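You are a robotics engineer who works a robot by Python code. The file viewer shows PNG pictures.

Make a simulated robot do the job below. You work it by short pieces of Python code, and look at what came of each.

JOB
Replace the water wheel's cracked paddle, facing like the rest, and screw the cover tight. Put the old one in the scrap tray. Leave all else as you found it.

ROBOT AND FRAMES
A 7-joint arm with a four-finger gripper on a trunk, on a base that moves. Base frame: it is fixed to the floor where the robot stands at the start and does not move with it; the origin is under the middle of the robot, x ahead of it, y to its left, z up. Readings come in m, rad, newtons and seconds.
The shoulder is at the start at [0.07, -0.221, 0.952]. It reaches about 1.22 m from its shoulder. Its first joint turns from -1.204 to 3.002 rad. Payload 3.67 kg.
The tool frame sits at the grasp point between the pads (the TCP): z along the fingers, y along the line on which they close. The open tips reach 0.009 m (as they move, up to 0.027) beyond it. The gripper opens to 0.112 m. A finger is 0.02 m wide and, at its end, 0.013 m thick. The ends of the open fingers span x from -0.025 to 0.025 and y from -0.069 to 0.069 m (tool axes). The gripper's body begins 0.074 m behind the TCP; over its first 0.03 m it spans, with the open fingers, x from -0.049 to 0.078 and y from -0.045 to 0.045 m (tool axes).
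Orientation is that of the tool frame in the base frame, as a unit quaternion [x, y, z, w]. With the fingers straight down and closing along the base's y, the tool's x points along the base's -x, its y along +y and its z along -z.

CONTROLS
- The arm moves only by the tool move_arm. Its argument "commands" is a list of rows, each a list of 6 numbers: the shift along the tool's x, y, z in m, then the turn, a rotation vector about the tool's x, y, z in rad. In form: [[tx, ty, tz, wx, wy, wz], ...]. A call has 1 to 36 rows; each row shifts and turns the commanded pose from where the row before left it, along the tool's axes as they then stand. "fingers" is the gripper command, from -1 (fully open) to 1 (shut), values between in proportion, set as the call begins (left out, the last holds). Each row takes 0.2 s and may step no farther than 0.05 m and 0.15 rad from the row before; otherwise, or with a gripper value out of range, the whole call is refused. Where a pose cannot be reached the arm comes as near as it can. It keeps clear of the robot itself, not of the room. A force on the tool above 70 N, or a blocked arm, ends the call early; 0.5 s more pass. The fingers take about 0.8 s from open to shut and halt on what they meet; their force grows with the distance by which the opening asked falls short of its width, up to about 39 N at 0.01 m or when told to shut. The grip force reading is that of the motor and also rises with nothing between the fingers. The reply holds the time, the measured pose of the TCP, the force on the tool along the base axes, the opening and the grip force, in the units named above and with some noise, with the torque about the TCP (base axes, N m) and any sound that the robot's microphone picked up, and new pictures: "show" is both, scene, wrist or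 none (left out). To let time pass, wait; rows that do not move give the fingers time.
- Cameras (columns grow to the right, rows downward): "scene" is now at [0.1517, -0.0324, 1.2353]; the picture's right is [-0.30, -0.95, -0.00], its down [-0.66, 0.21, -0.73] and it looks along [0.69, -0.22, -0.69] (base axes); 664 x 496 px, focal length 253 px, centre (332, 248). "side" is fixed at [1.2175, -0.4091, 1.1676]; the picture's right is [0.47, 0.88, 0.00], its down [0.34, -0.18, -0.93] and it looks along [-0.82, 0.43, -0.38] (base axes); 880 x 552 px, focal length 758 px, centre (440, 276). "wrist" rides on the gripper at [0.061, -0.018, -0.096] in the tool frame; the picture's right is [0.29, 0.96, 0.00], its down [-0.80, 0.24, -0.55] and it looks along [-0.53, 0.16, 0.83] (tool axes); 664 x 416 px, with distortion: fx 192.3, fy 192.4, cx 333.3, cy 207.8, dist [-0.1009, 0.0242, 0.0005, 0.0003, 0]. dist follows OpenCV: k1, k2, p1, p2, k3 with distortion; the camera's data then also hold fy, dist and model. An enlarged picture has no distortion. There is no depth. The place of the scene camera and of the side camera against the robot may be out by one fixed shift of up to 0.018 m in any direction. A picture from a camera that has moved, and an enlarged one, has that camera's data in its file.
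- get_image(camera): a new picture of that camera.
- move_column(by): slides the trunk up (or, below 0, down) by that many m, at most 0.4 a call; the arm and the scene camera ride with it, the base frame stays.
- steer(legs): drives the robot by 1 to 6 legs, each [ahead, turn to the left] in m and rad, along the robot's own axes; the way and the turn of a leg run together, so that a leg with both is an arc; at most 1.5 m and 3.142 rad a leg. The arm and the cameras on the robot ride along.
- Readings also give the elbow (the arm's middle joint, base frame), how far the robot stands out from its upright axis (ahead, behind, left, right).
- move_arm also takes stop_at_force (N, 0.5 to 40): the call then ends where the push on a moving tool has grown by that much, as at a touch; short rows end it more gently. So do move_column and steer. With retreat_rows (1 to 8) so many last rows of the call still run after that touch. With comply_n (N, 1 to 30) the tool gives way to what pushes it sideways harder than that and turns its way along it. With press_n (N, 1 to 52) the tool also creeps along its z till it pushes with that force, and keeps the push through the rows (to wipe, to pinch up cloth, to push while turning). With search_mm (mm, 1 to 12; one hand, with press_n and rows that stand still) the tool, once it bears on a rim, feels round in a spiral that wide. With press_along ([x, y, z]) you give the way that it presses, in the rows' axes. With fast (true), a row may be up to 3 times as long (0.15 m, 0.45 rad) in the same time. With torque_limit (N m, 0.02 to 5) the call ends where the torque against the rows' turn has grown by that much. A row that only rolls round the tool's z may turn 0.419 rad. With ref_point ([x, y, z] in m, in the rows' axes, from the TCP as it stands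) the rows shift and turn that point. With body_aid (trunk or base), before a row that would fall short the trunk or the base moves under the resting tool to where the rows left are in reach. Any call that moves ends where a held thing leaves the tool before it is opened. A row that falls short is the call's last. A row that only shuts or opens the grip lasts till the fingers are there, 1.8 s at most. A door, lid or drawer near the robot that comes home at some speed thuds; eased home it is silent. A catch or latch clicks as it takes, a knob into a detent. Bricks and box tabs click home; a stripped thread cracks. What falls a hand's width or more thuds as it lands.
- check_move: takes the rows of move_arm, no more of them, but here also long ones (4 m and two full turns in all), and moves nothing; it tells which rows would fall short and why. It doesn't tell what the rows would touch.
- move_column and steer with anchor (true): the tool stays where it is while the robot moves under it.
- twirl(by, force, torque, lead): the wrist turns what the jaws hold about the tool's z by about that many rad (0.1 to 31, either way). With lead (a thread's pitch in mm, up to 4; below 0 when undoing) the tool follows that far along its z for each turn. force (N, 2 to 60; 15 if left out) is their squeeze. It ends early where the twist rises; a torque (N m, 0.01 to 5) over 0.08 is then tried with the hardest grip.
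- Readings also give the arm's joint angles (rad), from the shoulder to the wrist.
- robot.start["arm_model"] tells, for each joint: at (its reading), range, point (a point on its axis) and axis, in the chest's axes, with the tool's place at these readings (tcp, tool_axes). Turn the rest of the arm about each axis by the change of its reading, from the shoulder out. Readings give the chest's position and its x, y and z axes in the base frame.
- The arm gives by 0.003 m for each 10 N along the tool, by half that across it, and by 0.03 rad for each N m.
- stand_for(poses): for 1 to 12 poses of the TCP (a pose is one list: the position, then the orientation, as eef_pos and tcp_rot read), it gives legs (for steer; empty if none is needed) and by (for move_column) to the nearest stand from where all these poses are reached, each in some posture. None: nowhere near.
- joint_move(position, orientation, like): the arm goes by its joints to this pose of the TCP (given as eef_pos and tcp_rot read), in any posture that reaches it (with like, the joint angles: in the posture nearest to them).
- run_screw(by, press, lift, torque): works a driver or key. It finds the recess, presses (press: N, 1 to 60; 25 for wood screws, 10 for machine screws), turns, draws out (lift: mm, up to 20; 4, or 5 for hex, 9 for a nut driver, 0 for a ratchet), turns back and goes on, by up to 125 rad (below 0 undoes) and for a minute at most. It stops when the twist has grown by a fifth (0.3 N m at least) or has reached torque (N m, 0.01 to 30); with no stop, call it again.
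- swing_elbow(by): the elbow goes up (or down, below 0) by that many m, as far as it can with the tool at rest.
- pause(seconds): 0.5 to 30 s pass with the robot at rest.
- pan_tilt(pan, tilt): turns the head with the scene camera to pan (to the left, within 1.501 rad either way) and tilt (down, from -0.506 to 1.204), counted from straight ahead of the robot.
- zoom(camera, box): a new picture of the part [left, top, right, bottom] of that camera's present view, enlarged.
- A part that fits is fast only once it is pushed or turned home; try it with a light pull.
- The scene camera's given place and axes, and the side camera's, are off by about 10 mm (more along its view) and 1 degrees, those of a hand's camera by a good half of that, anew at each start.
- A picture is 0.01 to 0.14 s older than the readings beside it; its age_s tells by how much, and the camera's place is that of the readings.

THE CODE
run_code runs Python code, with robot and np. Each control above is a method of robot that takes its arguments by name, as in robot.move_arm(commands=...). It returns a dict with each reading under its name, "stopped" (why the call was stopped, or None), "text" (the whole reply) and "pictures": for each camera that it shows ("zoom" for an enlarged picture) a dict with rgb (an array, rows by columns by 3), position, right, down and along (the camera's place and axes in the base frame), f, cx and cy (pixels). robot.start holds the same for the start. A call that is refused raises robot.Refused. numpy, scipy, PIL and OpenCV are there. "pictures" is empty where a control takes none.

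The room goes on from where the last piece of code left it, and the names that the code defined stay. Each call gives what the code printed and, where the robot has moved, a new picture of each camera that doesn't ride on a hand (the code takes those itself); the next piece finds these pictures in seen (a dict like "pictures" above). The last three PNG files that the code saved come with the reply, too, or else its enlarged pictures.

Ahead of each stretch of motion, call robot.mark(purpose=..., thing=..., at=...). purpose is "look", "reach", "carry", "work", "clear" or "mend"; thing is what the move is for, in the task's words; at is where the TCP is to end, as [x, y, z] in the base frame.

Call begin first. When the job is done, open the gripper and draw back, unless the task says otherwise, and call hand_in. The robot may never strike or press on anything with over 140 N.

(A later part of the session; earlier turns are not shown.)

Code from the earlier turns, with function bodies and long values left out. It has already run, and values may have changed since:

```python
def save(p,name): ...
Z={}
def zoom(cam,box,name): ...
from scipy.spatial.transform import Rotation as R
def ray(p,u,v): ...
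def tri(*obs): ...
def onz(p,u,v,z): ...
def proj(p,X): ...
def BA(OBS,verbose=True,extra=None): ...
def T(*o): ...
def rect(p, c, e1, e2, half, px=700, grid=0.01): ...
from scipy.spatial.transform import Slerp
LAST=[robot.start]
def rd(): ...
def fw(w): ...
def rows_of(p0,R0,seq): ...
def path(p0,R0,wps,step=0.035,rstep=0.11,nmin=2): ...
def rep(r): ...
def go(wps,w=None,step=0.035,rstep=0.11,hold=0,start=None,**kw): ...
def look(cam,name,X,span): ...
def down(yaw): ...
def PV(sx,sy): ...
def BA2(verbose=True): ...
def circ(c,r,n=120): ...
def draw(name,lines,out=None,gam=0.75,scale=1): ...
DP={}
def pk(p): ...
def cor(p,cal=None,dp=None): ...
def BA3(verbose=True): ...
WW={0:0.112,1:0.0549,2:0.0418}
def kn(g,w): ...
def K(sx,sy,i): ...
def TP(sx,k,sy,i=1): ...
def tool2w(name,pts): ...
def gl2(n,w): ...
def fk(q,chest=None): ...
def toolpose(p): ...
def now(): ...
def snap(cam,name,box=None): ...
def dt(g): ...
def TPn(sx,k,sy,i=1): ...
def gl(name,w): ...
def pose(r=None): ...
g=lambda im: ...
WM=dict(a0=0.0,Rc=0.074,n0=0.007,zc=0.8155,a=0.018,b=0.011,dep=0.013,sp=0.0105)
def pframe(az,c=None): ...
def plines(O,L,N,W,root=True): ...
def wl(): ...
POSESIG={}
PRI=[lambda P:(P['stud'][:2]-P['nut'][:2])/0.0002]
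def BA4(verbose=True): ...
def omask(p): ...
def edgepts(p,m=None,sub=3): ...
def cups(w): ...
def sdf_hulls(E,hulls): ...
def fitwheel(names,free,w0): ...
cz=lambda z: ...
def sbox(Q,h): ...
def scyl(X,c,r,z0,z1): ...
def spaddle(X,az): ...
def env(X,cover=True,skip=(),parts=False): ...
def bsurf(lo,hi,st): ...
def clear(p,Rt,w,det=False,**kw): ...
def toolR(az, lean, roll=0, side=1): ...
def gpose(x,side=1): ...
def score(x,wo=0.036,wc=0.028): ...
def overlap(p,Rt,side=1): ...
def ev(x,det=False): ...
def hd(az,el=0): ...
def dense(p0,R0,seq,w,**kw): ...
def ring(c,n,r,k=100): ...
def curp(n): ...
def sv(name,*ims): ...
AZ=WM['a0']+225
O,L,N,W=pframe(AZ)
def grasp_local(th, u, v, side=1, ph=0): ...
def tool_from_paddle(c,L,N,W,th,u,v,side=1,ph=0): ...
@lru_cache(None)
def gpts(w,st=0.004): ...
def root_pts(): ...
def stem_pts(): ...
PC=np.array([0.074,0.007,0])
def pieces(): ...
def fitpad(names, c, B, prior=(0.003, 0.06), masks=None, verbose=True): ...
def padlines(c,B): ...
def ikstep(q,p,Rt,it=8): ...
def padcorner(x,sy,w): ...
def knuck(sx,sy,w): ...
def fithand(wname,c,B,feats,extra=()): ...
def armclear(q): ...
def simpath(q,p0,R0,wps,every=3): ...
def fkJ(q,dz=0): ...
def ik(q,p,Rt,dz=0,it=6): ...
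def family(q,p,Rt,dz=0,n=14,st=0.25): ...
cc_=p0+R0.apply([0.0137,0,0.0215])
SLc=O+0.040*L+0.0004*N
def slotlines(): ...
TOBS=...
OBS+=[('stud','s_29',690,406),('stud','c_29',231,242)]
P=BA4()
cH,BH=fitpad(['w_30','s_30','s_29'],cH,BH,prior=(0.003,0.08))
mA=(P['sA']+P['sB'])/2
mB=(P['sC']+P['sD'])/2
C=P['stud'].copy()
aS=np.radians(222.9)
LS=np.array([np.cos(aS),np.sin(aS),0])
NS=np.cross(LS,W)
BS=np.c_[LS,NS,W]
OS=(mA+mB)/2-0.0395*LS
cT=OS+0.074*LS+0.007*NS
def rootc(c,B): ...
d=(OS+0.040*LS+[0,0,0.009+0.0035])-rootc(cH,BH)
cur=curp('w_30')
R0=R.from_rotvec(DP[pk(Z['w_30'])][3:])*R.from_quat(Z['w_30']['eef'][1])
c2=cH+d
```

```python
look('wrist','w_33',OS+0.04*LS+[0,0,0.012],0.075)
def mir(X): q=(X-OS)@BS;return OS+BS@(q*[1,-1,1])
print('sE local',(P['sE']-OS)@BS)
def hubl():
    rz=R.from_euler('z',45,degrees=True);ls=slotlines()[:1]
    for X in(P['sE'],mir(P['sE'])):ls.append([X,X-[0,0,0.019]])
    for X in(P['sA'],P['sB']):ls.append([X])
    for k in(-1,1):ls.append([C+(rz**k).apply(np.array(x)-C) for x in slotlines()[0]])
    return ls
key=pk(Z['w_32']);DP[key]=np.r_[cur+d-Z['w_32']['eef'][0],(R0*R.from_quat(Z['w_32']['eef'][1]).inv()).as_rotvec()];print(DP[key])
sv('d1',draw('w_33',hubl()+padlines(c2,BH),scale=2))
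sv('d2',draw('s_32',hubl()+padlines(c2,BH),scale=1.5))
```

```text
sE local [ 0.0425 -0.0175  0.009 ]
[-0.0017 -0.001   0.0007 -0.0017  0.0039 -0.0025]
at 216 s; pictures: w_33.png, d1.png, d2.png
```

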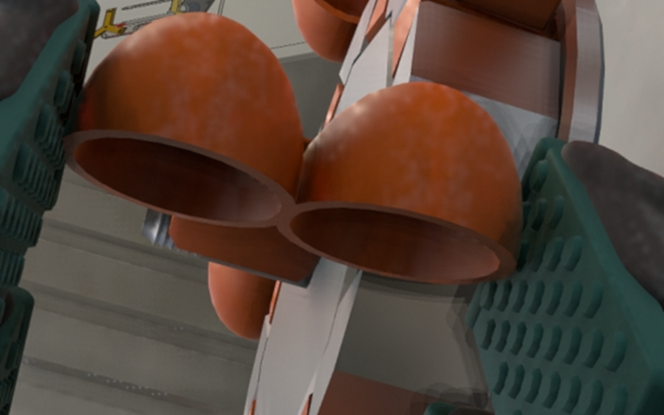

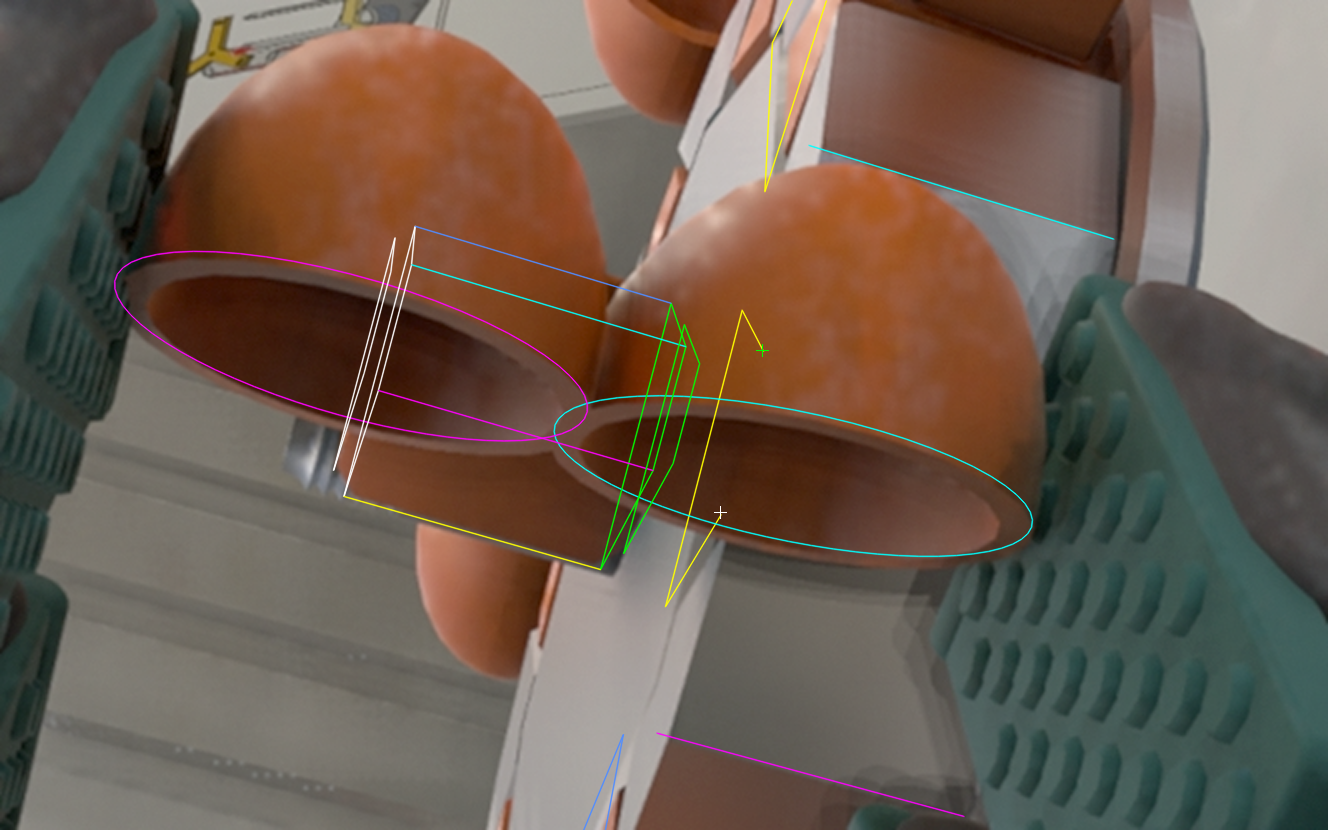

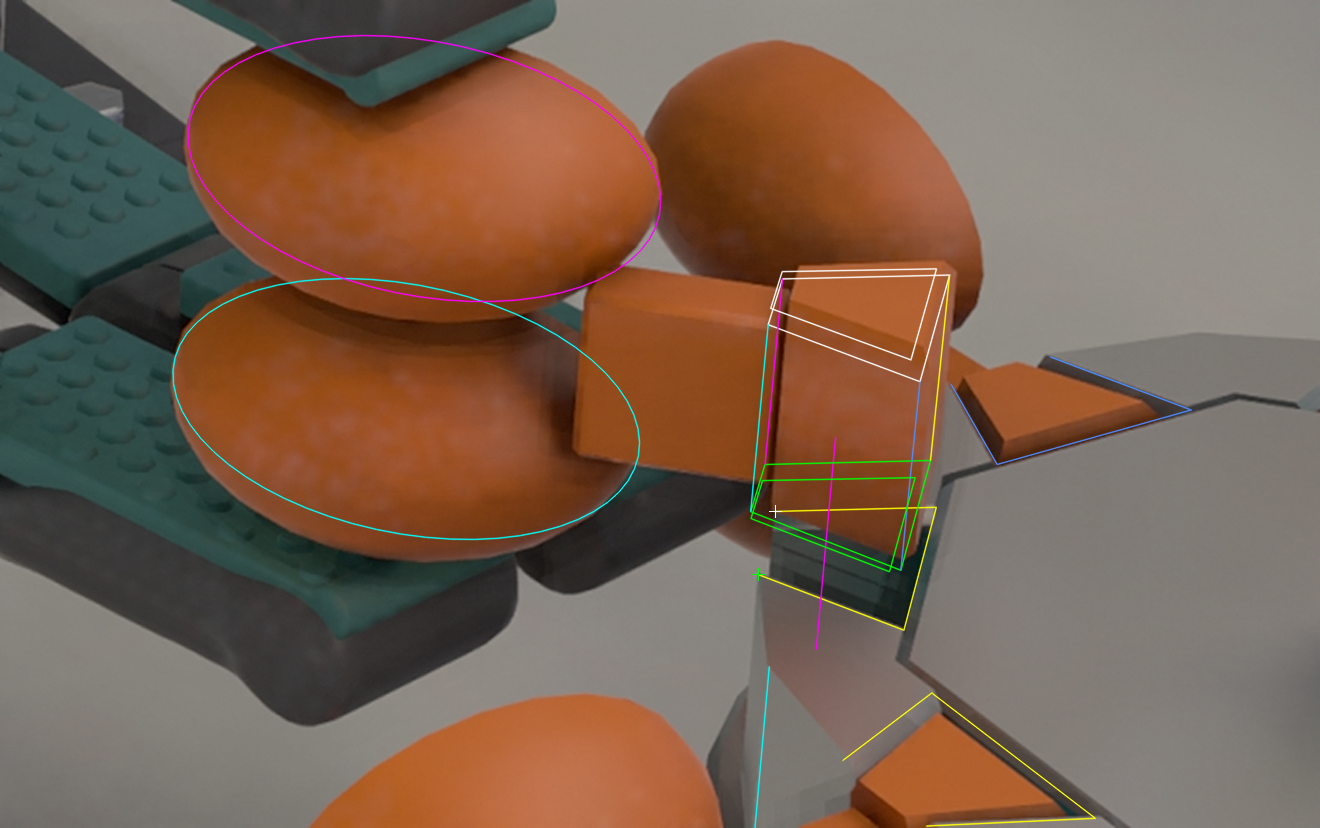

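```python
old=np.array([(onz(cor(Z['s_18b']),u,v,0.8229)-OS)@BS for u,v in[(405,233),(500,227),(489,270)]])*1000;print(old)
for h in(0.0215,0.0223,0.023):
    new=np.array([(onz(cor(Z['s_32']),u,v,0.8229+h)-OS)@BS for u,v in[(532,177),(629,173),(595,220)]])*1000;print(h,new.round(1).tolist())
print('neighbour',np.array([(onz(cor(Z['s_32']),u,v,0.8229)-C)@np.c_[hd(222.9+45),np.cross(hd(222.9+45),W),W] for u,v in[(939/1.5,713/1.5),(1056/1.5,803/1.5),(860/1.5,781/1.5)]])*1000)
```

```text
[[45.8036  2.1352  9.    ]
 [35.6979  6.9616  9.    ]
 [35.6361 -2.9703  9.    ]]
0.0215 [[45.0, 4.1, 30.5], [34.9, 8.5, 30.5], [37.1, -3.4, 30.5]]
0.0223 [[44.9, 2.7, 31.3], [34.8, 7.0, 31.3], [37.0, -4.9, 31.3]]
0.023 [[44.8, 1.4, 32.0], [34.7, 5.8, 32.0], [36.9, -6.1, 32.0]]
neighbour [[ 35.0363   7.1329 -25.2217]
 [ 35.0451  -6.2034 -25.2217]
 [ 45.7826   2.3115 -25.2217]]
at 216 s; pictures: none, as the robot has not moved
```

```python
c0=cur+d;t1=c0+0.0005*LS-[0,0,0.002]
robot.mark(purpose='work',thing='new paddle',at=(t1-[0,0,0.021]).tolist())
go([(t1,R0),(t1-[0,0,0.0235],R0)],start=(c0,R0),step=0.002,stop_at_force=6)
look('wrist','w_34',cT-0.015*L,0.11);look('side','s_34',cT-0.02*L,0.10);
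```

```text
t 219.7 pos [0.7359, -0.0203, 0.815] rot [-0.546, 0.447, -0.45, 0.547] F [0.8, 0.1, 1.8] M [-0.01, -0.11, 0.0] w 0.0429 gf 16.7 
 q [1.864, 0.565, 0.915, 2.257, -0.192, 1.463, -2.604] elbow [0.5116, -0.4763, 1.0621] stopped stopped in row 14: the force on the tool changed by as much as was asked; the commanded pose now lies on the row's line, as far along as the tool got
  > joints allow a turn about the tool's z of: [6.283, -1.396]
  > stopped in row 14: the force on the tool changed by as much as was asked; the commanded pose now lies on the row's line, as far along as the tool got
at 220 s; pictures: scene, side, w_34.png, s_34.png
```

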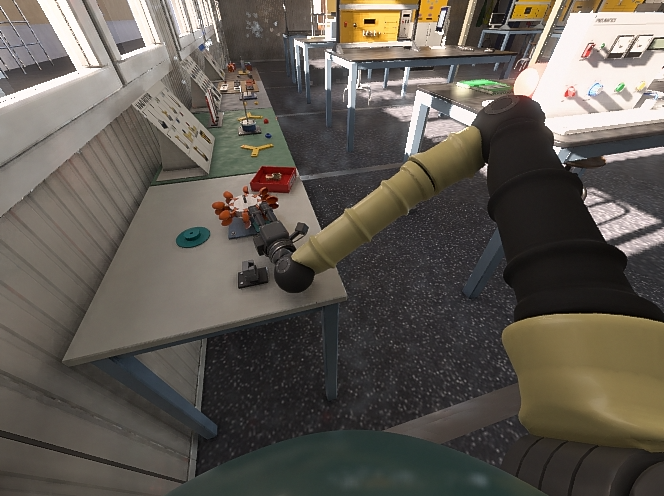

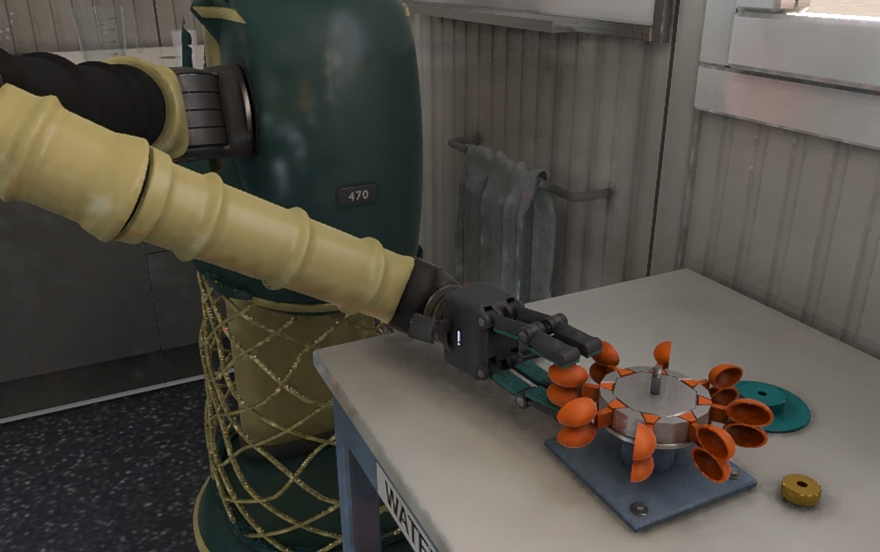

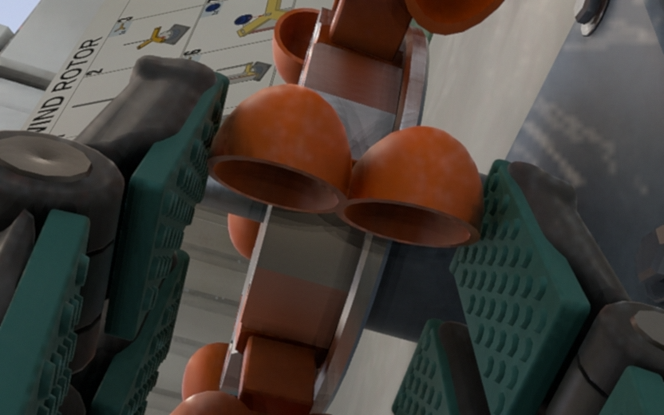

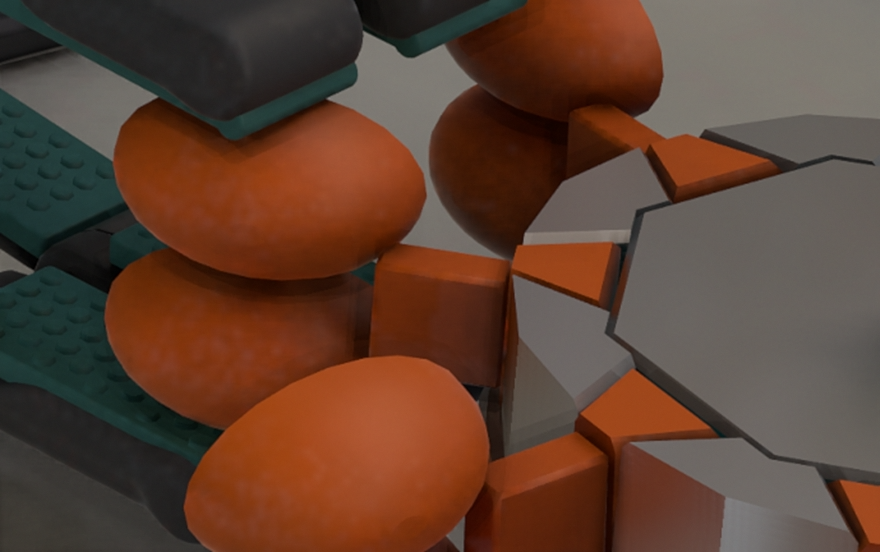

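```python
WM['a0']=-2.3
p0=t1-[0,0,0.0205];print(p0,pose()[0])
for az in(200,215,225,235,245):
    print(az,[clear(p0+hd(az)*s,R0,0.054,True,cover=False)[0] for s in(0,0.01,0.02,0.03,0.04,0.05,0.06)], [clear(p0+hd(az)*0.055+[0,0,s],R0,0.054,True,cover=False)[0] for s in(0.01,0.02,0.04,0.06)])
print(T(('s_18',448,279),('w_18',333,213)))
```

```text
[ 0.7356 -0.0206  0.8131] [ 0.7356 -0.0205  0.8149]
200 [(5.3, 'pad5'), (6.0, 'pad5'), (9.7, 'pad5'), (11.3, 'holder'), (11.5, 'holder'), (12.5, 'holder'), (13.2, 'table')] [(18.1, 'holder'), (20.3, 'holder'), (34.4, 'holder'), (36.0, 'pad5')]
215 [(5.3, 'pad5'), (6.0, 'pad5'), (9.1, 'pad5'), (13.2, 'table'), (13.2, 'table'), (13.2, 'table'), (13.2, 'table')] [(23.2, 'table'), (31.7, 'pad5'), (31.7, 'pad5'), (32.5, 'pad5')]
225 [(5.3, 'pad5'), (5.7, 'pad5'), (8.4, 'pad5'), (12.7, 'pad5'), (13.2, 'table'), (13.2, 'table'), (13.2, 'table')] [(23.2, 'table'), (26.7, 'pad5'), (26.7, 'pad5'), (28.0, 'pad5')]
235 [(5.3, 'pad5'), (5.7, 'pad5'), (7.5, 'pad5'), (11.3, 'pad5'), (13.2, 'table'), (13.2, 'table'), (13.2, 'table')] [(21.1, 'pad5'), (20.7, 'pad5'), (20.8, 'pad5'), (22.7, 'pad5')]
245 [(5.3, 'pad5'), (5.4, 'pad5'), (7.3, 'pad5'), (8.7, 'pad5'), (11.9, 'pad5'), (13.2, 'table'), (13.2, 'table')] [(14.2, 'pad5'), (13.6, 'pad5'), (13.6, 'pad5'), (16.6, 'pad5')]
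(array([0.8004, 0.1808, 0.7645]), [0.0001, 0.0001])
at 220 s; pictures: none, as the robot has not moved
```

```python
CVp=np.array([0.8004,0.1808,0.7645]);Rcv=down(100);sl=Slerp([0,1],R.concatenate([R0,Rcv]))
wps=[(p0+hd(222)*0.03+[0,0,0.001],R0),(p0+hd(222)*0.046+[0,0,0.03],R0),(p0+hd(222)*0.04+[0,0,0.085],sl(0.15)),([0.74,0.07,0.915],sl(0.55)),([0.792,0.168,0.875],sl(0.93)),([CVp[0],CVp[1],0.815],Rcv)]
rows,seq=path(p0,R0,wps,step=0.03,rstep=0.11);print(len(rows),dense(p0,R0,seq,0.054,cover=False))
q=np.array(LAST[0]['joint angles'])
for i,(p_,r_) in enumerate(seq):
    q=ik(q,p_,r_,0,3)
    if i%2==0 or i==len(seq)-1:print(p_.round(3),q.round(2),armclear(q))
print(robot.check_move(commands=rows)['text'])
```

```text
19 [5, 7, 13, 21, 27, 36, 39, 37, 37, 37, 38, 45, 39, 37, 39, 44, 44, 48, 39]
[ 0.726 -0.029  0.813] [ 1.87  0.58  0.91  2.28 -0.19  1.47 -2.6 ] ([0.505, -0.483, 1.064], [(18, 'table'), (48, 'holder')])
[ 0.701 -0.051  0.844] [ 1.93  0.65  0.91  2.37 -0.16  1.47 -2.63] ([0.481, -0.512, 1.084], [(49, 'table'), (94, 'holder')])
[ 0.706 -0.048  0.897] [ 2.1   0.68  0.99  2.37  0.25  1.28 -2.74] ([0.445, -0.523, 1.151], [(150, 'holder'), (151, 'table')])
[ 0.714 -0.022  0.908] [ 2.18  0.62  1.04  2.29  0.62  1.15 -2.85] ([0.441, -0.496, 1.193], [(178, 'holder'), (208, 'table')])
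[0.727 0.029 0.913] [ 2.23  0.5   1.08  2.15  1.    1.06 -3.  ] ([0.454, -0.44, 1.229], [(208, 'holder'), (217, 'pad4')])
[0.742 0.076 0.915] [ 2.22  0.39  1.11  1.97  1.36  1.03 -3.22] ([0.47, -0.386, 1.242], [(230, 'pad4'), (243, 'holder')])
[0.763 0.118 0.907] [ 2.16  0.28  1.16  1.75  1.66  1.1  -3.45] ([0.498, -0.334, 1.227], [(239, 'pad3'), (241, 'pad4')])
[0.784 0.155 0.888] [ 2.07  0.18  1.2   1.52  1.89  1.24 -3.64] ([0.529, -0.281, 1.192], [(230, 'pad3'), (240, 'pad2')])
[0.797 0.175 0.853] [ 1.99  0.1   1.21  1.36  2.    1.34 -3.75] ([0.55, -0.241, 1.153], [(206, 'pad2'), (206, 'pad3')])
[0.8   0.181 0.815] [ 1.93  0.08  1.2   1.31  2.02  1.36 -3.77] ([0.561, -0.228, 1.126], [(169, 'pad2'), (172, 'pad3')])
would fall short: row 11, 12, 13, 14, 15, 16, 17, 18, 19 (row 11: joint 7 at its end (1 is at the shoulder); short by 0.01 m and 0.052 rad; another posture of the arm reaches the last pose; with body_aid the robot looks for a place from which the rows are in reach)
at 220 s; pictures: scene, side
```

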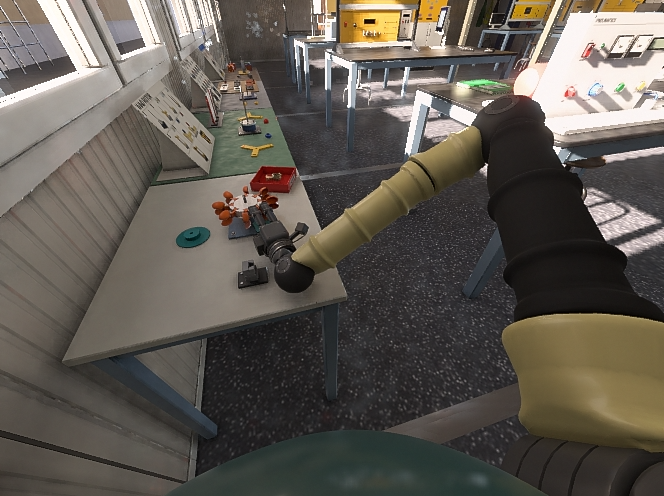

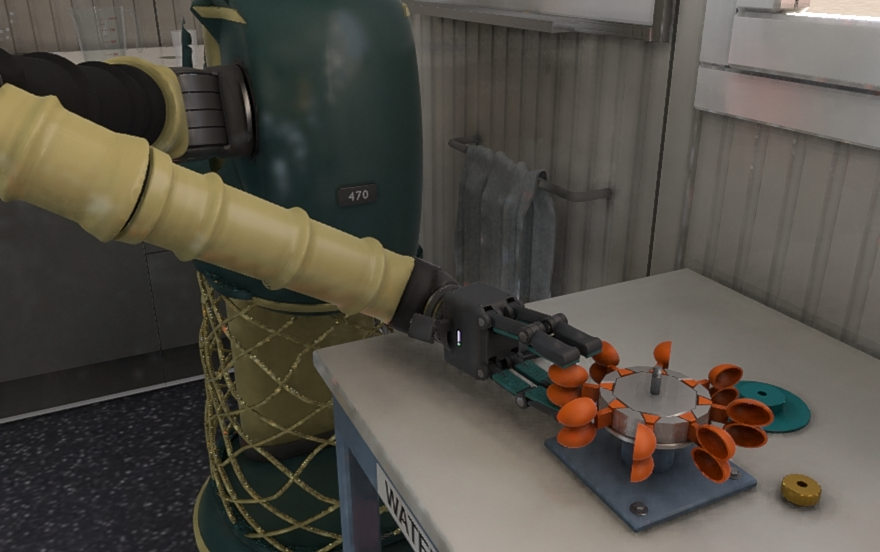

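```python
Rcv=down(-10);sl=Slerp([0,1],R.concatenate([R0,Rcv]))
wps=[(p0+hd(222)*0.03+[0,0,0.001],R0),(p0+hd(222)*0.046+[0,0,0.03],R0),(p0+hd(222)*0.04+[0,0,0.09],sl(0.12)),([0.74,0.07,0.925],sl(0.55)),([0.792,0.168,0.875],sl(0.93)),([CVp[0],CVp[1],0.815],Rcv)]
rows,seq=path(p0,R0,wps,step=0.03,rstep=0.12);dd=dense(p0,R0,seq,0.054,cover=False);print(len(rows),dd)
q=np.array(LAST[0]['joint angles'])
for i,(p_,r_) in enumerate(seq):
    q=ik(q,p_,r_,0,3)
    if i%3==0 or i==len(seq)-1:print(p_.round(3),q.round(2),armclear(q))
ck=robot.check_move(commands=rows)['text'];print(ck)
if ck.startswith('every') and min(dd)>=4 and min(dd[3:])>15:
    robot.mark(purpose='clear',thing='new paddle',at=seq[3][0].tolist())
    rep(robot.move_arm(commands=[[0.]*6]*2,fingers=fw(0.054)))
    r=rep(robot.move_arm(commands=rows[:3],stop_at_force=4))
    look('side','s_35',cT-0.02*L,0.10)
    if r['stopped'] is None:
        robot.mark(purpose='reach',thing='cover',at=[CVp[0],CVp[1],0.7815])
        rep(robot.move_arm(commands=rows[3:]+[[0.]*6]))
        look('wrist','w_36',CVp,0.13);look('side','s_36',[0.80,0.0,0.815],0.22)
```

```text
24 [5, 7, 13, 21, 25, 37, 41, 42, 44, 43, 40, 41, 47, 53, 52, 53, 55, 52, 46, 43, 34, 25, 26, 23]
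[ 0.726 -0.029  0.813] [ 1.87  0.58  0.91  2.28 -0.19  1.47 -2.6 ] ([0.505, -0.483, 1.064], [(17, 'table'), (48, 'holder')])
[ 0.703 -0.05   0.874] [ 1.96  0.64  0.99  2.38  0.01  1.51 -2.62] ([0.478, -0.509, 1.099], [(90, 'table'), (107, 'holder')])
[ 0.711 -0.036  0.911] [ 1.96  0.58  1.2   2.31  0.44  1.63 -2.52] ([0.493, -0.477, 1.115], [(140, 'holder'), (170, 'table')])
[0.722 0.008 0.921] [ 1.91  0.45  1.38  2.14  0.77  1.76 -2.38] ([0.527, -0.417, 1.108], [(182, 'holder'), (208, 'pad4')])
[0.737 0.06  0.925] [ 1.84  0.33  1.53  1.93  1.03  1.84 -2.24] ([0.554, -0.356, 1.088], [(226, 'pad4'), (229, 'holder')])
[0.756 0.104 0.919] [ 1.77  0.24  1.64  1.71  1.23  1.88 -2.09] ([0.572, -0.307, 1.058], [(225, 'pad4'), (239, 'pad3')])
[0.779 0.147 0.898] [ 1.69  0.15  1.73  1.48  1.37  1.87 -1.95] ([0.584, -0.263, 1.02], [(198, 'pad4'), (213, 'pad3')])
[0.796 0.175 0.853] [ 1.59  0.11  1.8   1.33  1.47  1.82 -1.82] ([0.589, -0.242, 0.971], [(151, 'pad4'), (165, 'pad3')])
[0.8   0.181 0.815] [ 1.53  0.11  1.8   1.31  1.48  1.78 -1.78] ([0.589, -0.241, 0.943], [(119, 'pad4'), (131, 'pad3')])
every row is in reach
t 220.4 pos [0.736, -0.0208, 0.8148] rot [0.547, -0.449, 0.447, -0.547] F [0.5, 1.1, -0.2] M [-0.02, 0.01, 0.01] w 0.0535 gf 0.0 
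 q [1.864, 0.567, 0.916, 2.257, -0.185, 1.457, -2.602] elbow [0.5107, -0.476, 1.0629] stopped None
  > mean force: [-0.15, 0.22, 0.66]
  > joints allow a turn about the tool's z of: [6.283, -1.396]
t 223.4 pos [0.702, -0.0513, 0.8452] rot [0.547, -0.449, 0.447, -0.547] F [-0.1, 0.0, 0.2] M [0.0, -0.02, 0.01] w 0.0535 gf 0.0 
 q [1.927, 0.649, 0.901, 2.368, -0.175, 1.47, -2.625] elbow [0.4781, -0.5116, 1.0842] stopped None
  > joints allow a turn about the tool's z of: [6.283, -1.396]
t 228.2 pos [0.7997, 0.1805, 0.8167] rot [0.086, 0.996, -0.001, 0.001] F [0.4, 0.2, 0.0] M [-0.01, 0.01, -0.02] w 0.0535 gf 0.0 
 q [1.684, 0.124, 1.58, 1.309, 1.672, 1.625, -1.778] elbow [0.5884, -0.2518, 1.0099] stopped None
  > joints allow a turn about the tool's z of: [5.236, -1.222]
at 228 s; pictures: scene, side, s_35.png, w_36.png, s_36.png
```

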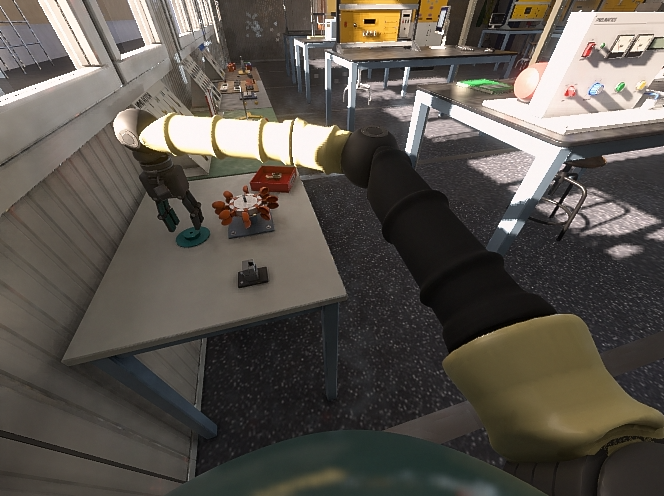

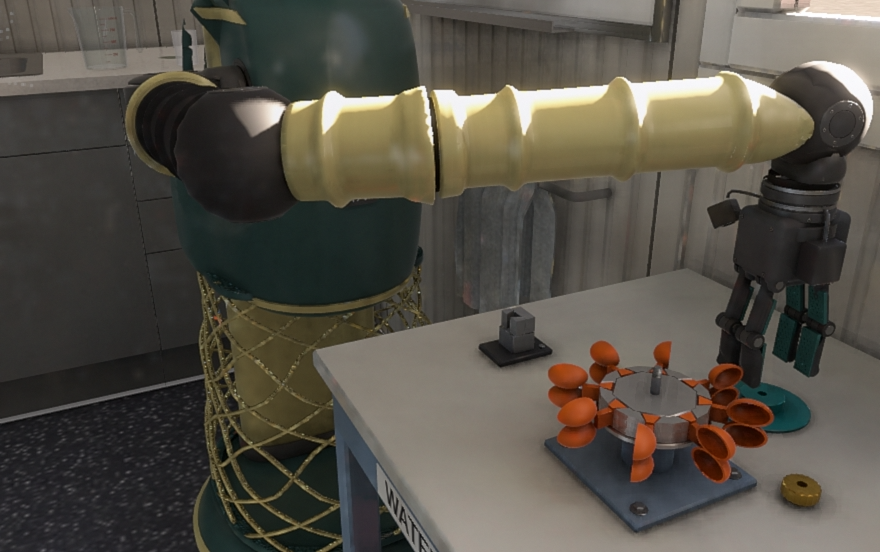

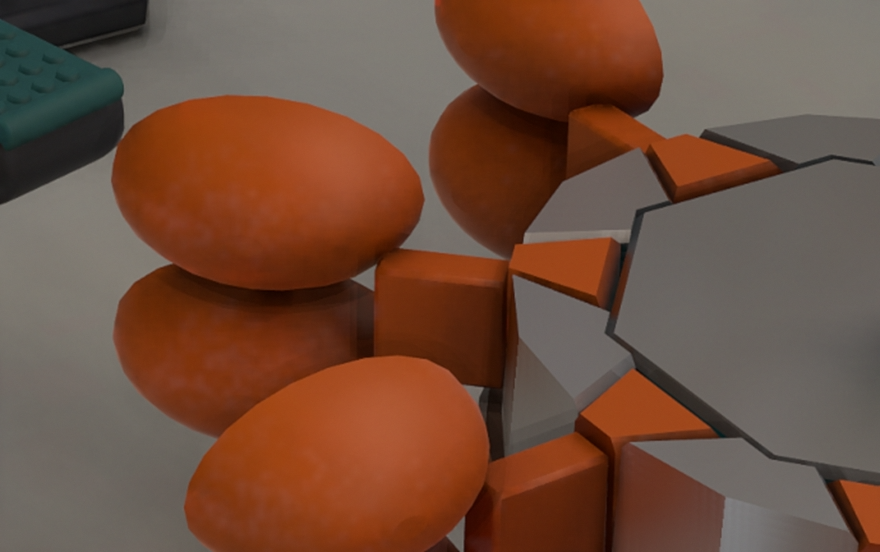

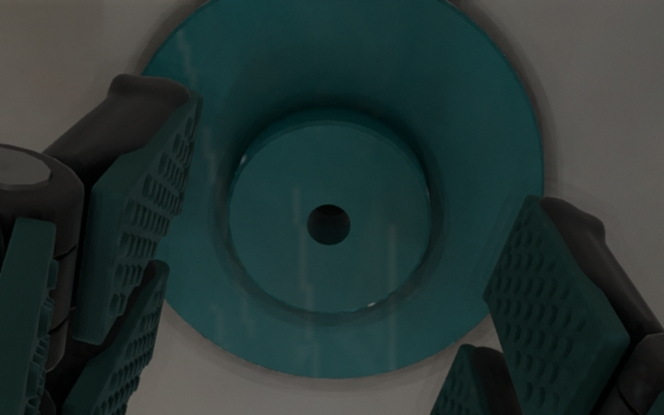

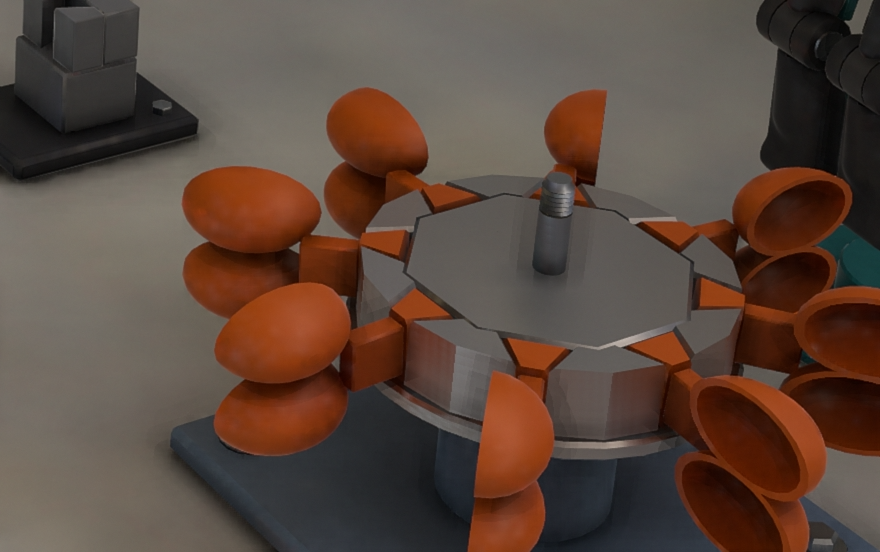

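```python
cur=Z['w_36']['eef'][0];X=onz(cor(Z['w_36']),329,224,0.7645-0.8167+cur[2]);print(cur,X,pose()[0])
R0=pose()[1];cur=np.array([cur[0],cur[1],pose()[0][2]])
robot.mark(purpose='reach',thing='cover',at=[X[0],X[1],0.7815])
go([([X[0],X[1],0.7815],down(-10))],start=(cur,R0),step=0.012,stop_at_force=4)
rep(robot.move_arm(commands=[[0.]*6]*2,fingers=fw(0.0345)))
look('wrist','w_37',CVp,0.13)
p0,R0=pose();Rw=down(40)
wps=[(p0+[0,0,0.06],down(-7)),([0.803,0.16,0.885],down(3)),([0.813,0.07,0.897],down(27)),([C[0],C[1],0.89],Rw)]
rows,seq=path(p0,R0,wps,step=0.022,rstep=0.09)
cvp=np.array([[0.046*np.cos(a),0.046*np.sin(a),0.033] for a in np.linspace(0,6.28,40)]+[[0.025*np.cos(a),0.025*np.sin(a),0.033] for a in np.linspace(0,6.28,20)]+[[0,0,0.033]])
print([int(1000*env(p_+r_.apply(cvp),cover=False).min()) for p_,r_ in seq],robot.check_move(commands=rows)['text'])
```

```text
[0.8009 0.1803 0.8179] [0.8016 0.1798 0.7657] [0.8003 0.1804 0.8173]
t 230.0 pos [0.8007, 0.1818, 0.7812] rot [0.086, 0.996, -0.001, 0.001] F [-0.3, -0.1, -0.5] M [0.0, 0.0, -0.03] w 0.0535 gf 0.1 
 q [1.649, 0.127, 1.564, 1.319, 1.642, 1.595, -1.777] elbow [0.5893, -0.2505, 0.9878] stopped None
  > joints allow a turn about the tool's z of: [4.712, -1.222]
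t 230.8 pos [0.8011, 0.1814, 0.7818] rot [0.086, 0.996, 0.0, 0.001] F [0.7, 1.3, 4.3] M [0.03, 0.01, -0.02] w 0.0401 gf 18.9 
 q [1.649, 0.127, 1.566, 1.319, 1.642, 1.597, -1.777] elbow [0.5906, -0.2508, 0.9874] stopped None
  > mean force: [-0.1, -0.4, 2.0]
  > joints allow a turn about the tool's z of: [4.712, -1.222]
[6, 23, 31, 30, 24, 24, 23, 26, 27, 21, 14, 12, 10, 8] every row is in reach
at 231 s; pictures: scene, side, w_37.png
```

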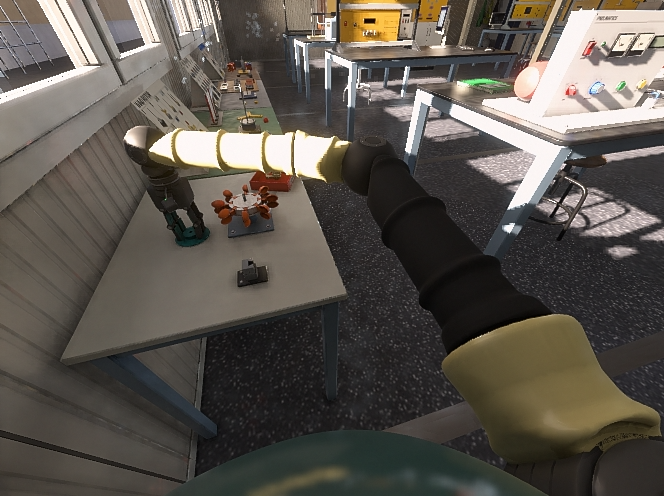

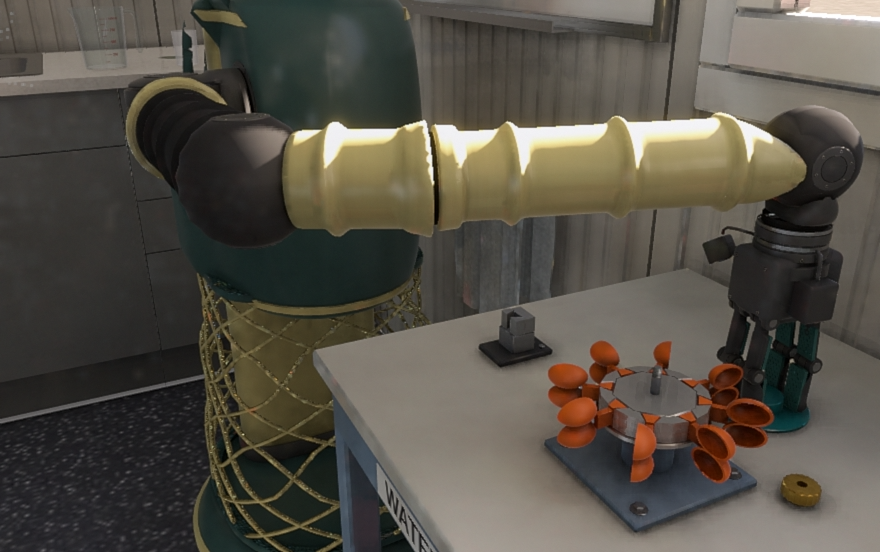

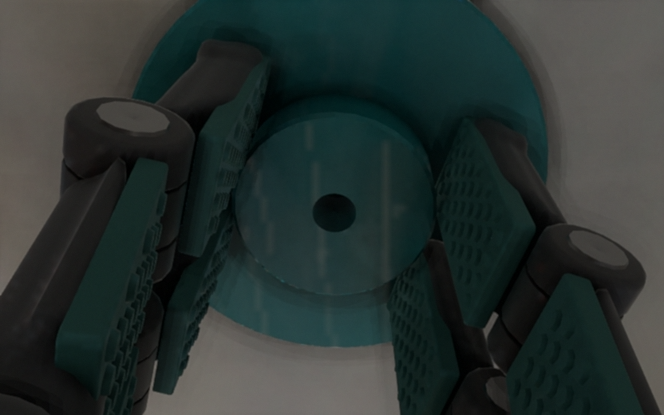

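```python
robot.mark(purpose='carry',thing='cover',at=[C[0],C[1],0.8555])
rep(robot.move_arm(commands=rows+[[0.]*6]))
look('wrist','w_38',[C[0],C[1],0.85],0.26);look('side','s_38',[C[0],C[1],0.85],0.14);look('scene','c_38',[C[0],C[1],0.85],0.18);
```

```text
t 233.9 pos [0.8199, 0.016, 0.8893] rot [-0.343, 0.939, 0.003, 0.0] F [-0.2, 0.4, -0.6] M [-0.03, 0.0, 0.03] w 0.0401 gf 19.1 
 q [1.724, 0.382, 1.656, 1.431, 1.698, 1.73, -2.775] elbow [0.5593, -0.3795, 1.0294] stopped None
  > joints allow a turn about the tool's z of: [6.283, -0.175]
at 234 s; pictures: scene, side, w_38.png, s_38.png, c_38.png
```

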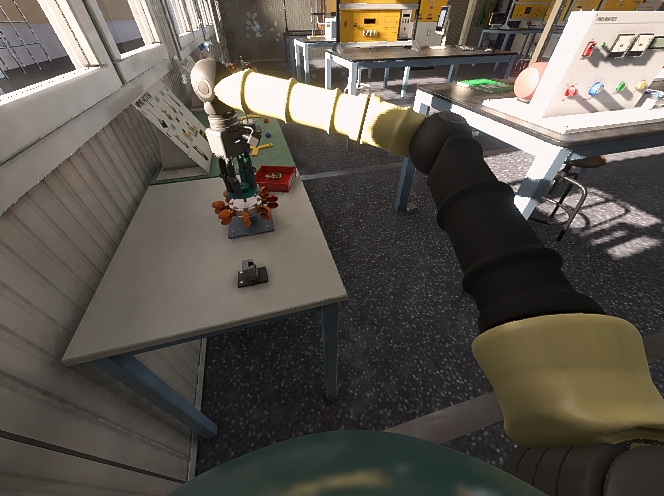

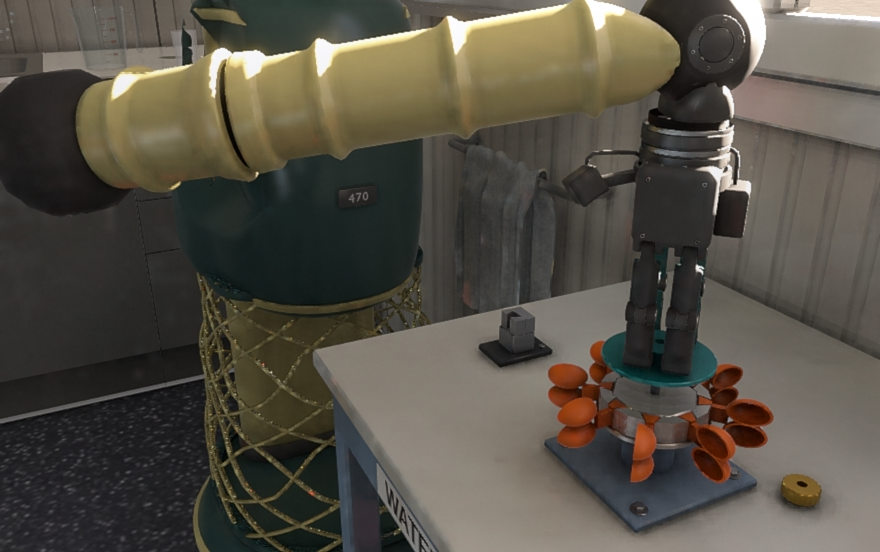

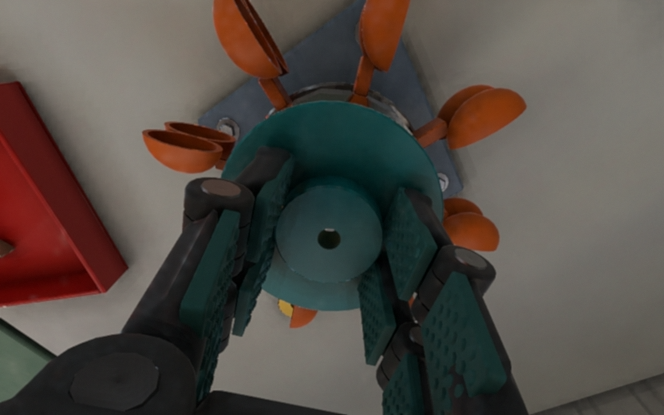

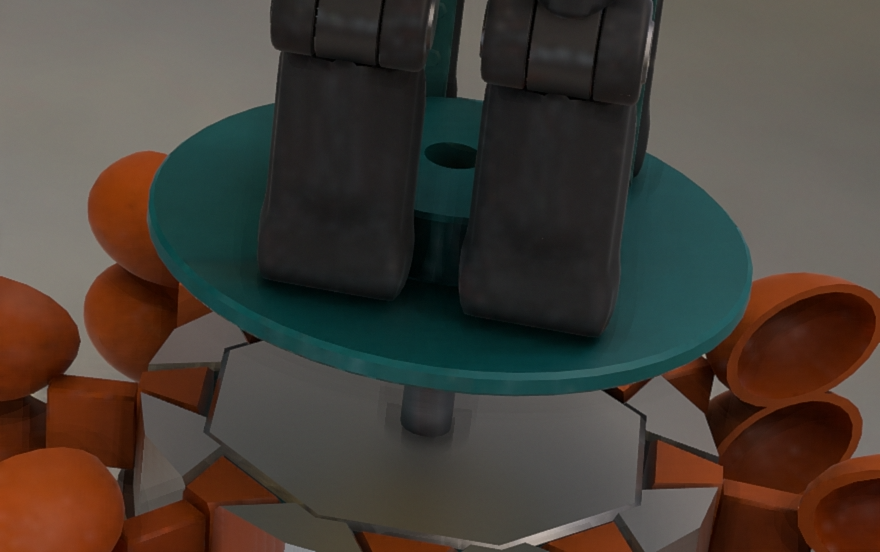

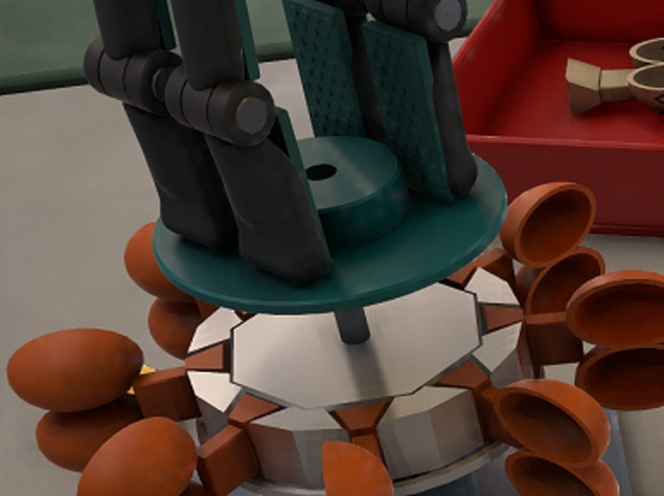

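```python
H,e=T(('s_38',453,155),('c_38',320,172));S_,e2=T(('s_38',427,423),('c_38',354,337));print(H,e,S_,e2,'C',C,'H-S',H-S_)
w0=dict(WM,x=C[0],y=C[1],a0=WM['a0']/1000,zc=0.8128)
w2,e=fitwheel(['w_38'],['a0','x','y'],w0);print([round(float(w2[k]),4) for k in('a0','x','y')],e)
Hw,e=T(('s_38',453,155),('w_38',329,238));print(Hw,e,'wrist rel',onz(cor(Z['w_38']),329,238,Z['w_38']['eef'][0][2]-0.0173)[:2]-[w2['x'],w2['y']])
draw('s_38',[circ(cz(0.8229),0.004),circ(H,0.0045),circ(H-[0,0,0.0115],0.0455),[cz(0.8229),cz(0.88)]],'d1',scale=1.3);
```

```text
[0.8197 0.0148 0.8732] [0.0001, 0.0001] [0.8185 0.0174 0.8231] [0.0002, 0.0002] C [0.8189 0.0165 0.8481] H-S [ 0.0011 -0.0027  0.0501]
[-0.0024, 0.819, 0.0168] 1.0837470267054528
[0.8196 0.0145 0.8731] [0.0002, 0.0002] wrist rel [ 0.0011 -0.0018]
at 234 s; pictures: d1.png
```

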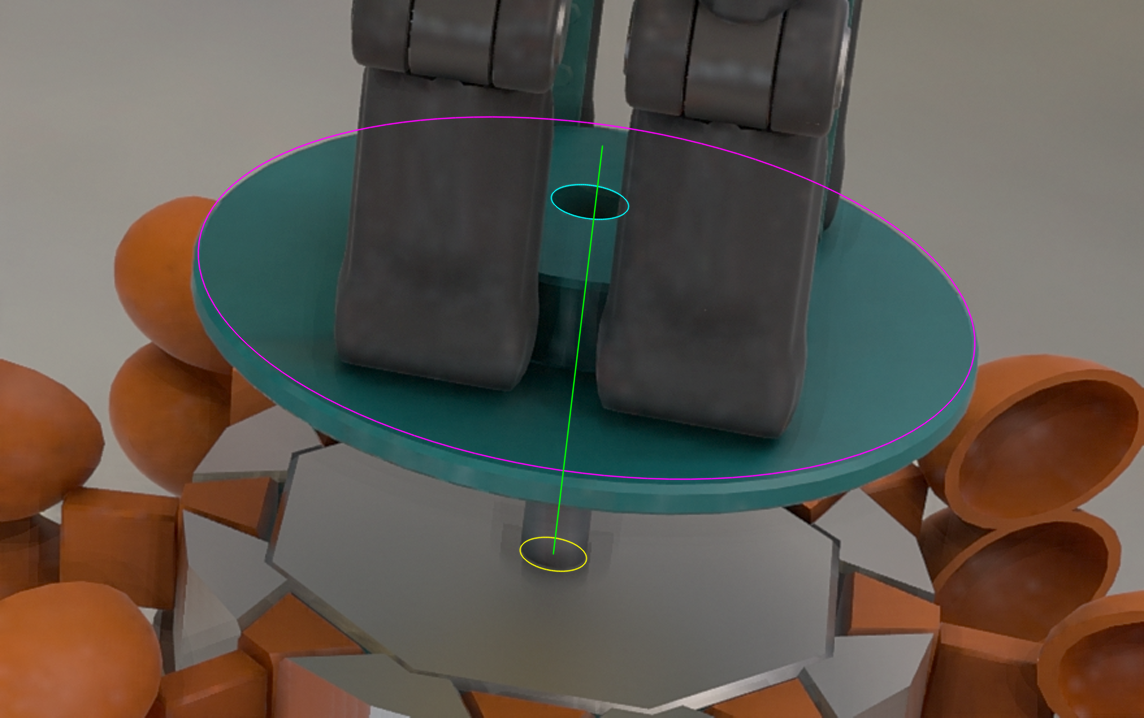

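```python
p0,R0=pose();dxy=np.array([-0.0009,0.002,0])
robot.mark(purpose='carry',thing='cover',at=(p0+dxy-[0,0,0.034]).tolist())
go([(p0+dxy-[0,0,0.005],R0),(p0+dxy-[0,0,0.037],R0)],start=(p0,R0),step=0.003,stop_at_force=5)
look('wrist','w_39',[C[0],C[1],0.84],0.13);look('side','s_39',[C[0],C[1],0.83],0.14);
```

```text
t 235.6 pos [0.8176, 0.0187, 0.8806] rot [-0.341, 0.94, 0.001, -0.001] F [0.9, -0.3, 0.6] M [-0.01, 0.0, 0.04] w 0.0401 gf 18.8 
 q [1.721, 0.38, 1.655, 1.436, 1.695, 1.726, -2.766] elbow [0.5578, -0.3816, 1.0227] stopped stopped in row 6: the force on the tool changed by as much as was asked; the commanded pose now lies on the row's line, as far along as the tool got
  > joints allow a turn about the tool's z of: [6.283, -0.175]
  > stopped in row 6: the force on the tool changed by as much as was asked; the commanded pose now lies on the row's line, as far along as the tool got
at 236 s; pictures: scene, side, w_39.png, s_39.png
```

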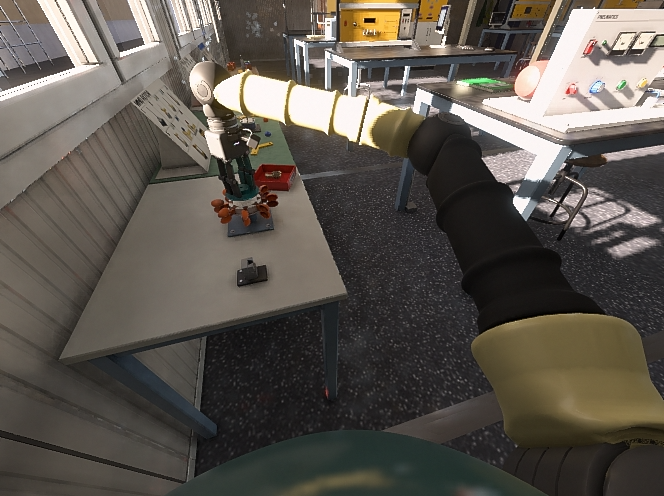

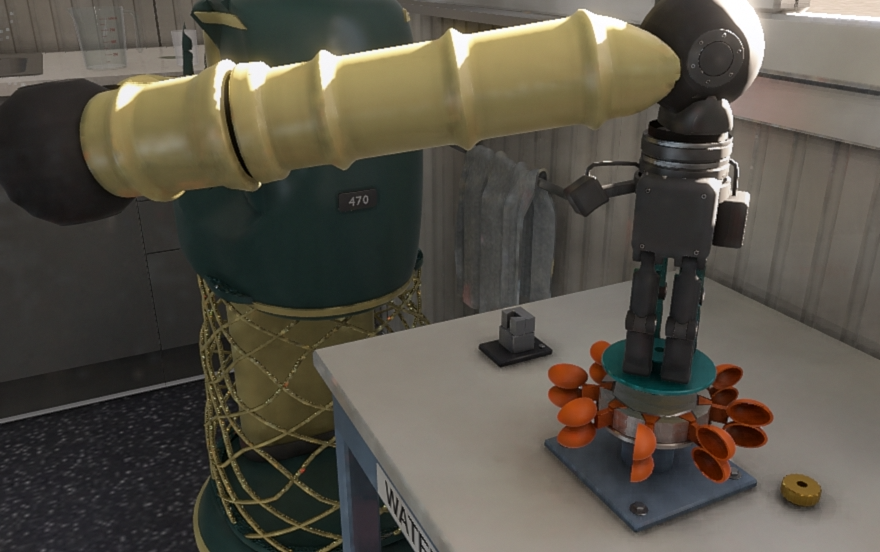

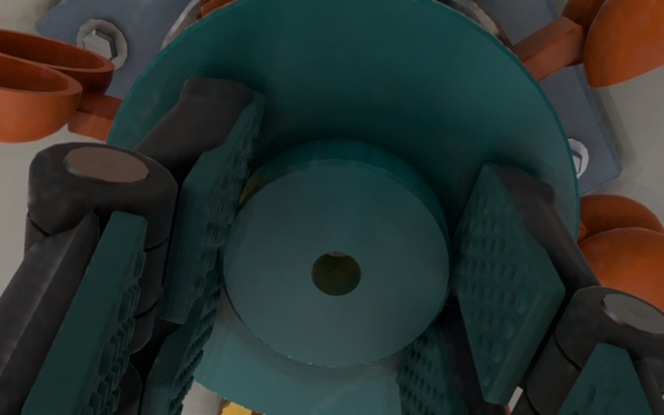

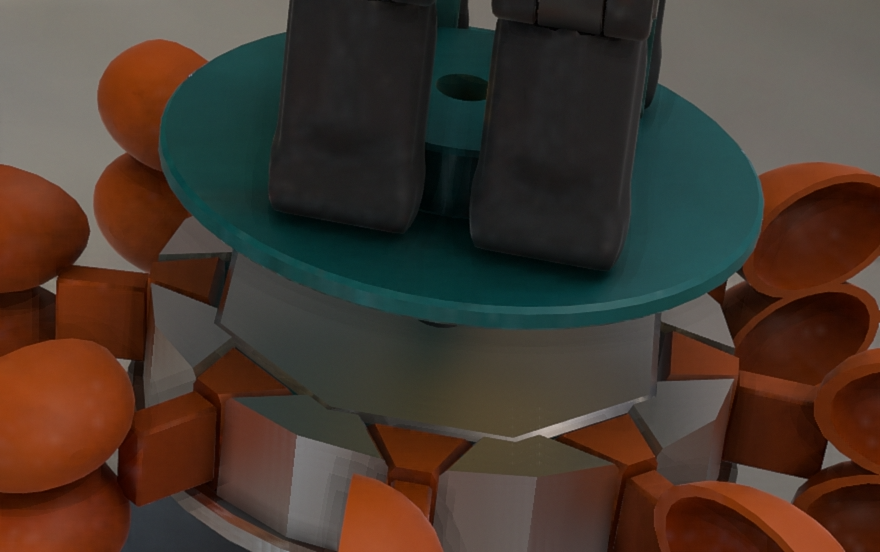

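```python
look('scene','c_39',[C[0],C[1],0.845],0.18);look('wrist','w_40',[C[0],C[1],0.85],0.26);look('wrist','w_41',[C[0],C[1],0.861],0.03)
print(Z['w_40']['eef'])
w2,e=fitwheel(['w_40'],['a0','x','y'],w0);print([round(float(w2[k]),4) for k in('a0','x','y')],e)
Hw,e=T(('s_39',463,87),('w_39',336,273));print(Hw,e,Hw-C,'wrist rel',onz(cor(Z['w_39']),336,273,Z['w_39']['eef'][0][2]-0.0165)[:2]-[w2['x'],w2['y']])
draw('s_39',[circ(cz(0.8229),0.004),circ(Hw,0.0045),circ(Hw-[0,0,0.0115],0.0455),[cz(0.8229),cz(0.88)]],'d1',scale=1.3);save(Z['c_39'],'c_39b.png');save(Z['w_41'],'w_41b.png')
```

```text
(array([0.8195, 0.0182, 0.8797]), array([-0.3412,  0.94  ,  0.002 , -0.0008]))
[-0.0025, 0.8199, 0.0165] 1.2596112697302289
[0.8184 0.0167 0.8645] [0.0003, 0.0003] [-0.0005  0.0002  0.0164] wrist rel [-0.0009  0.001 ]
at 236 s; pictures: d1.png, c_39b.png, w_41b.png
```

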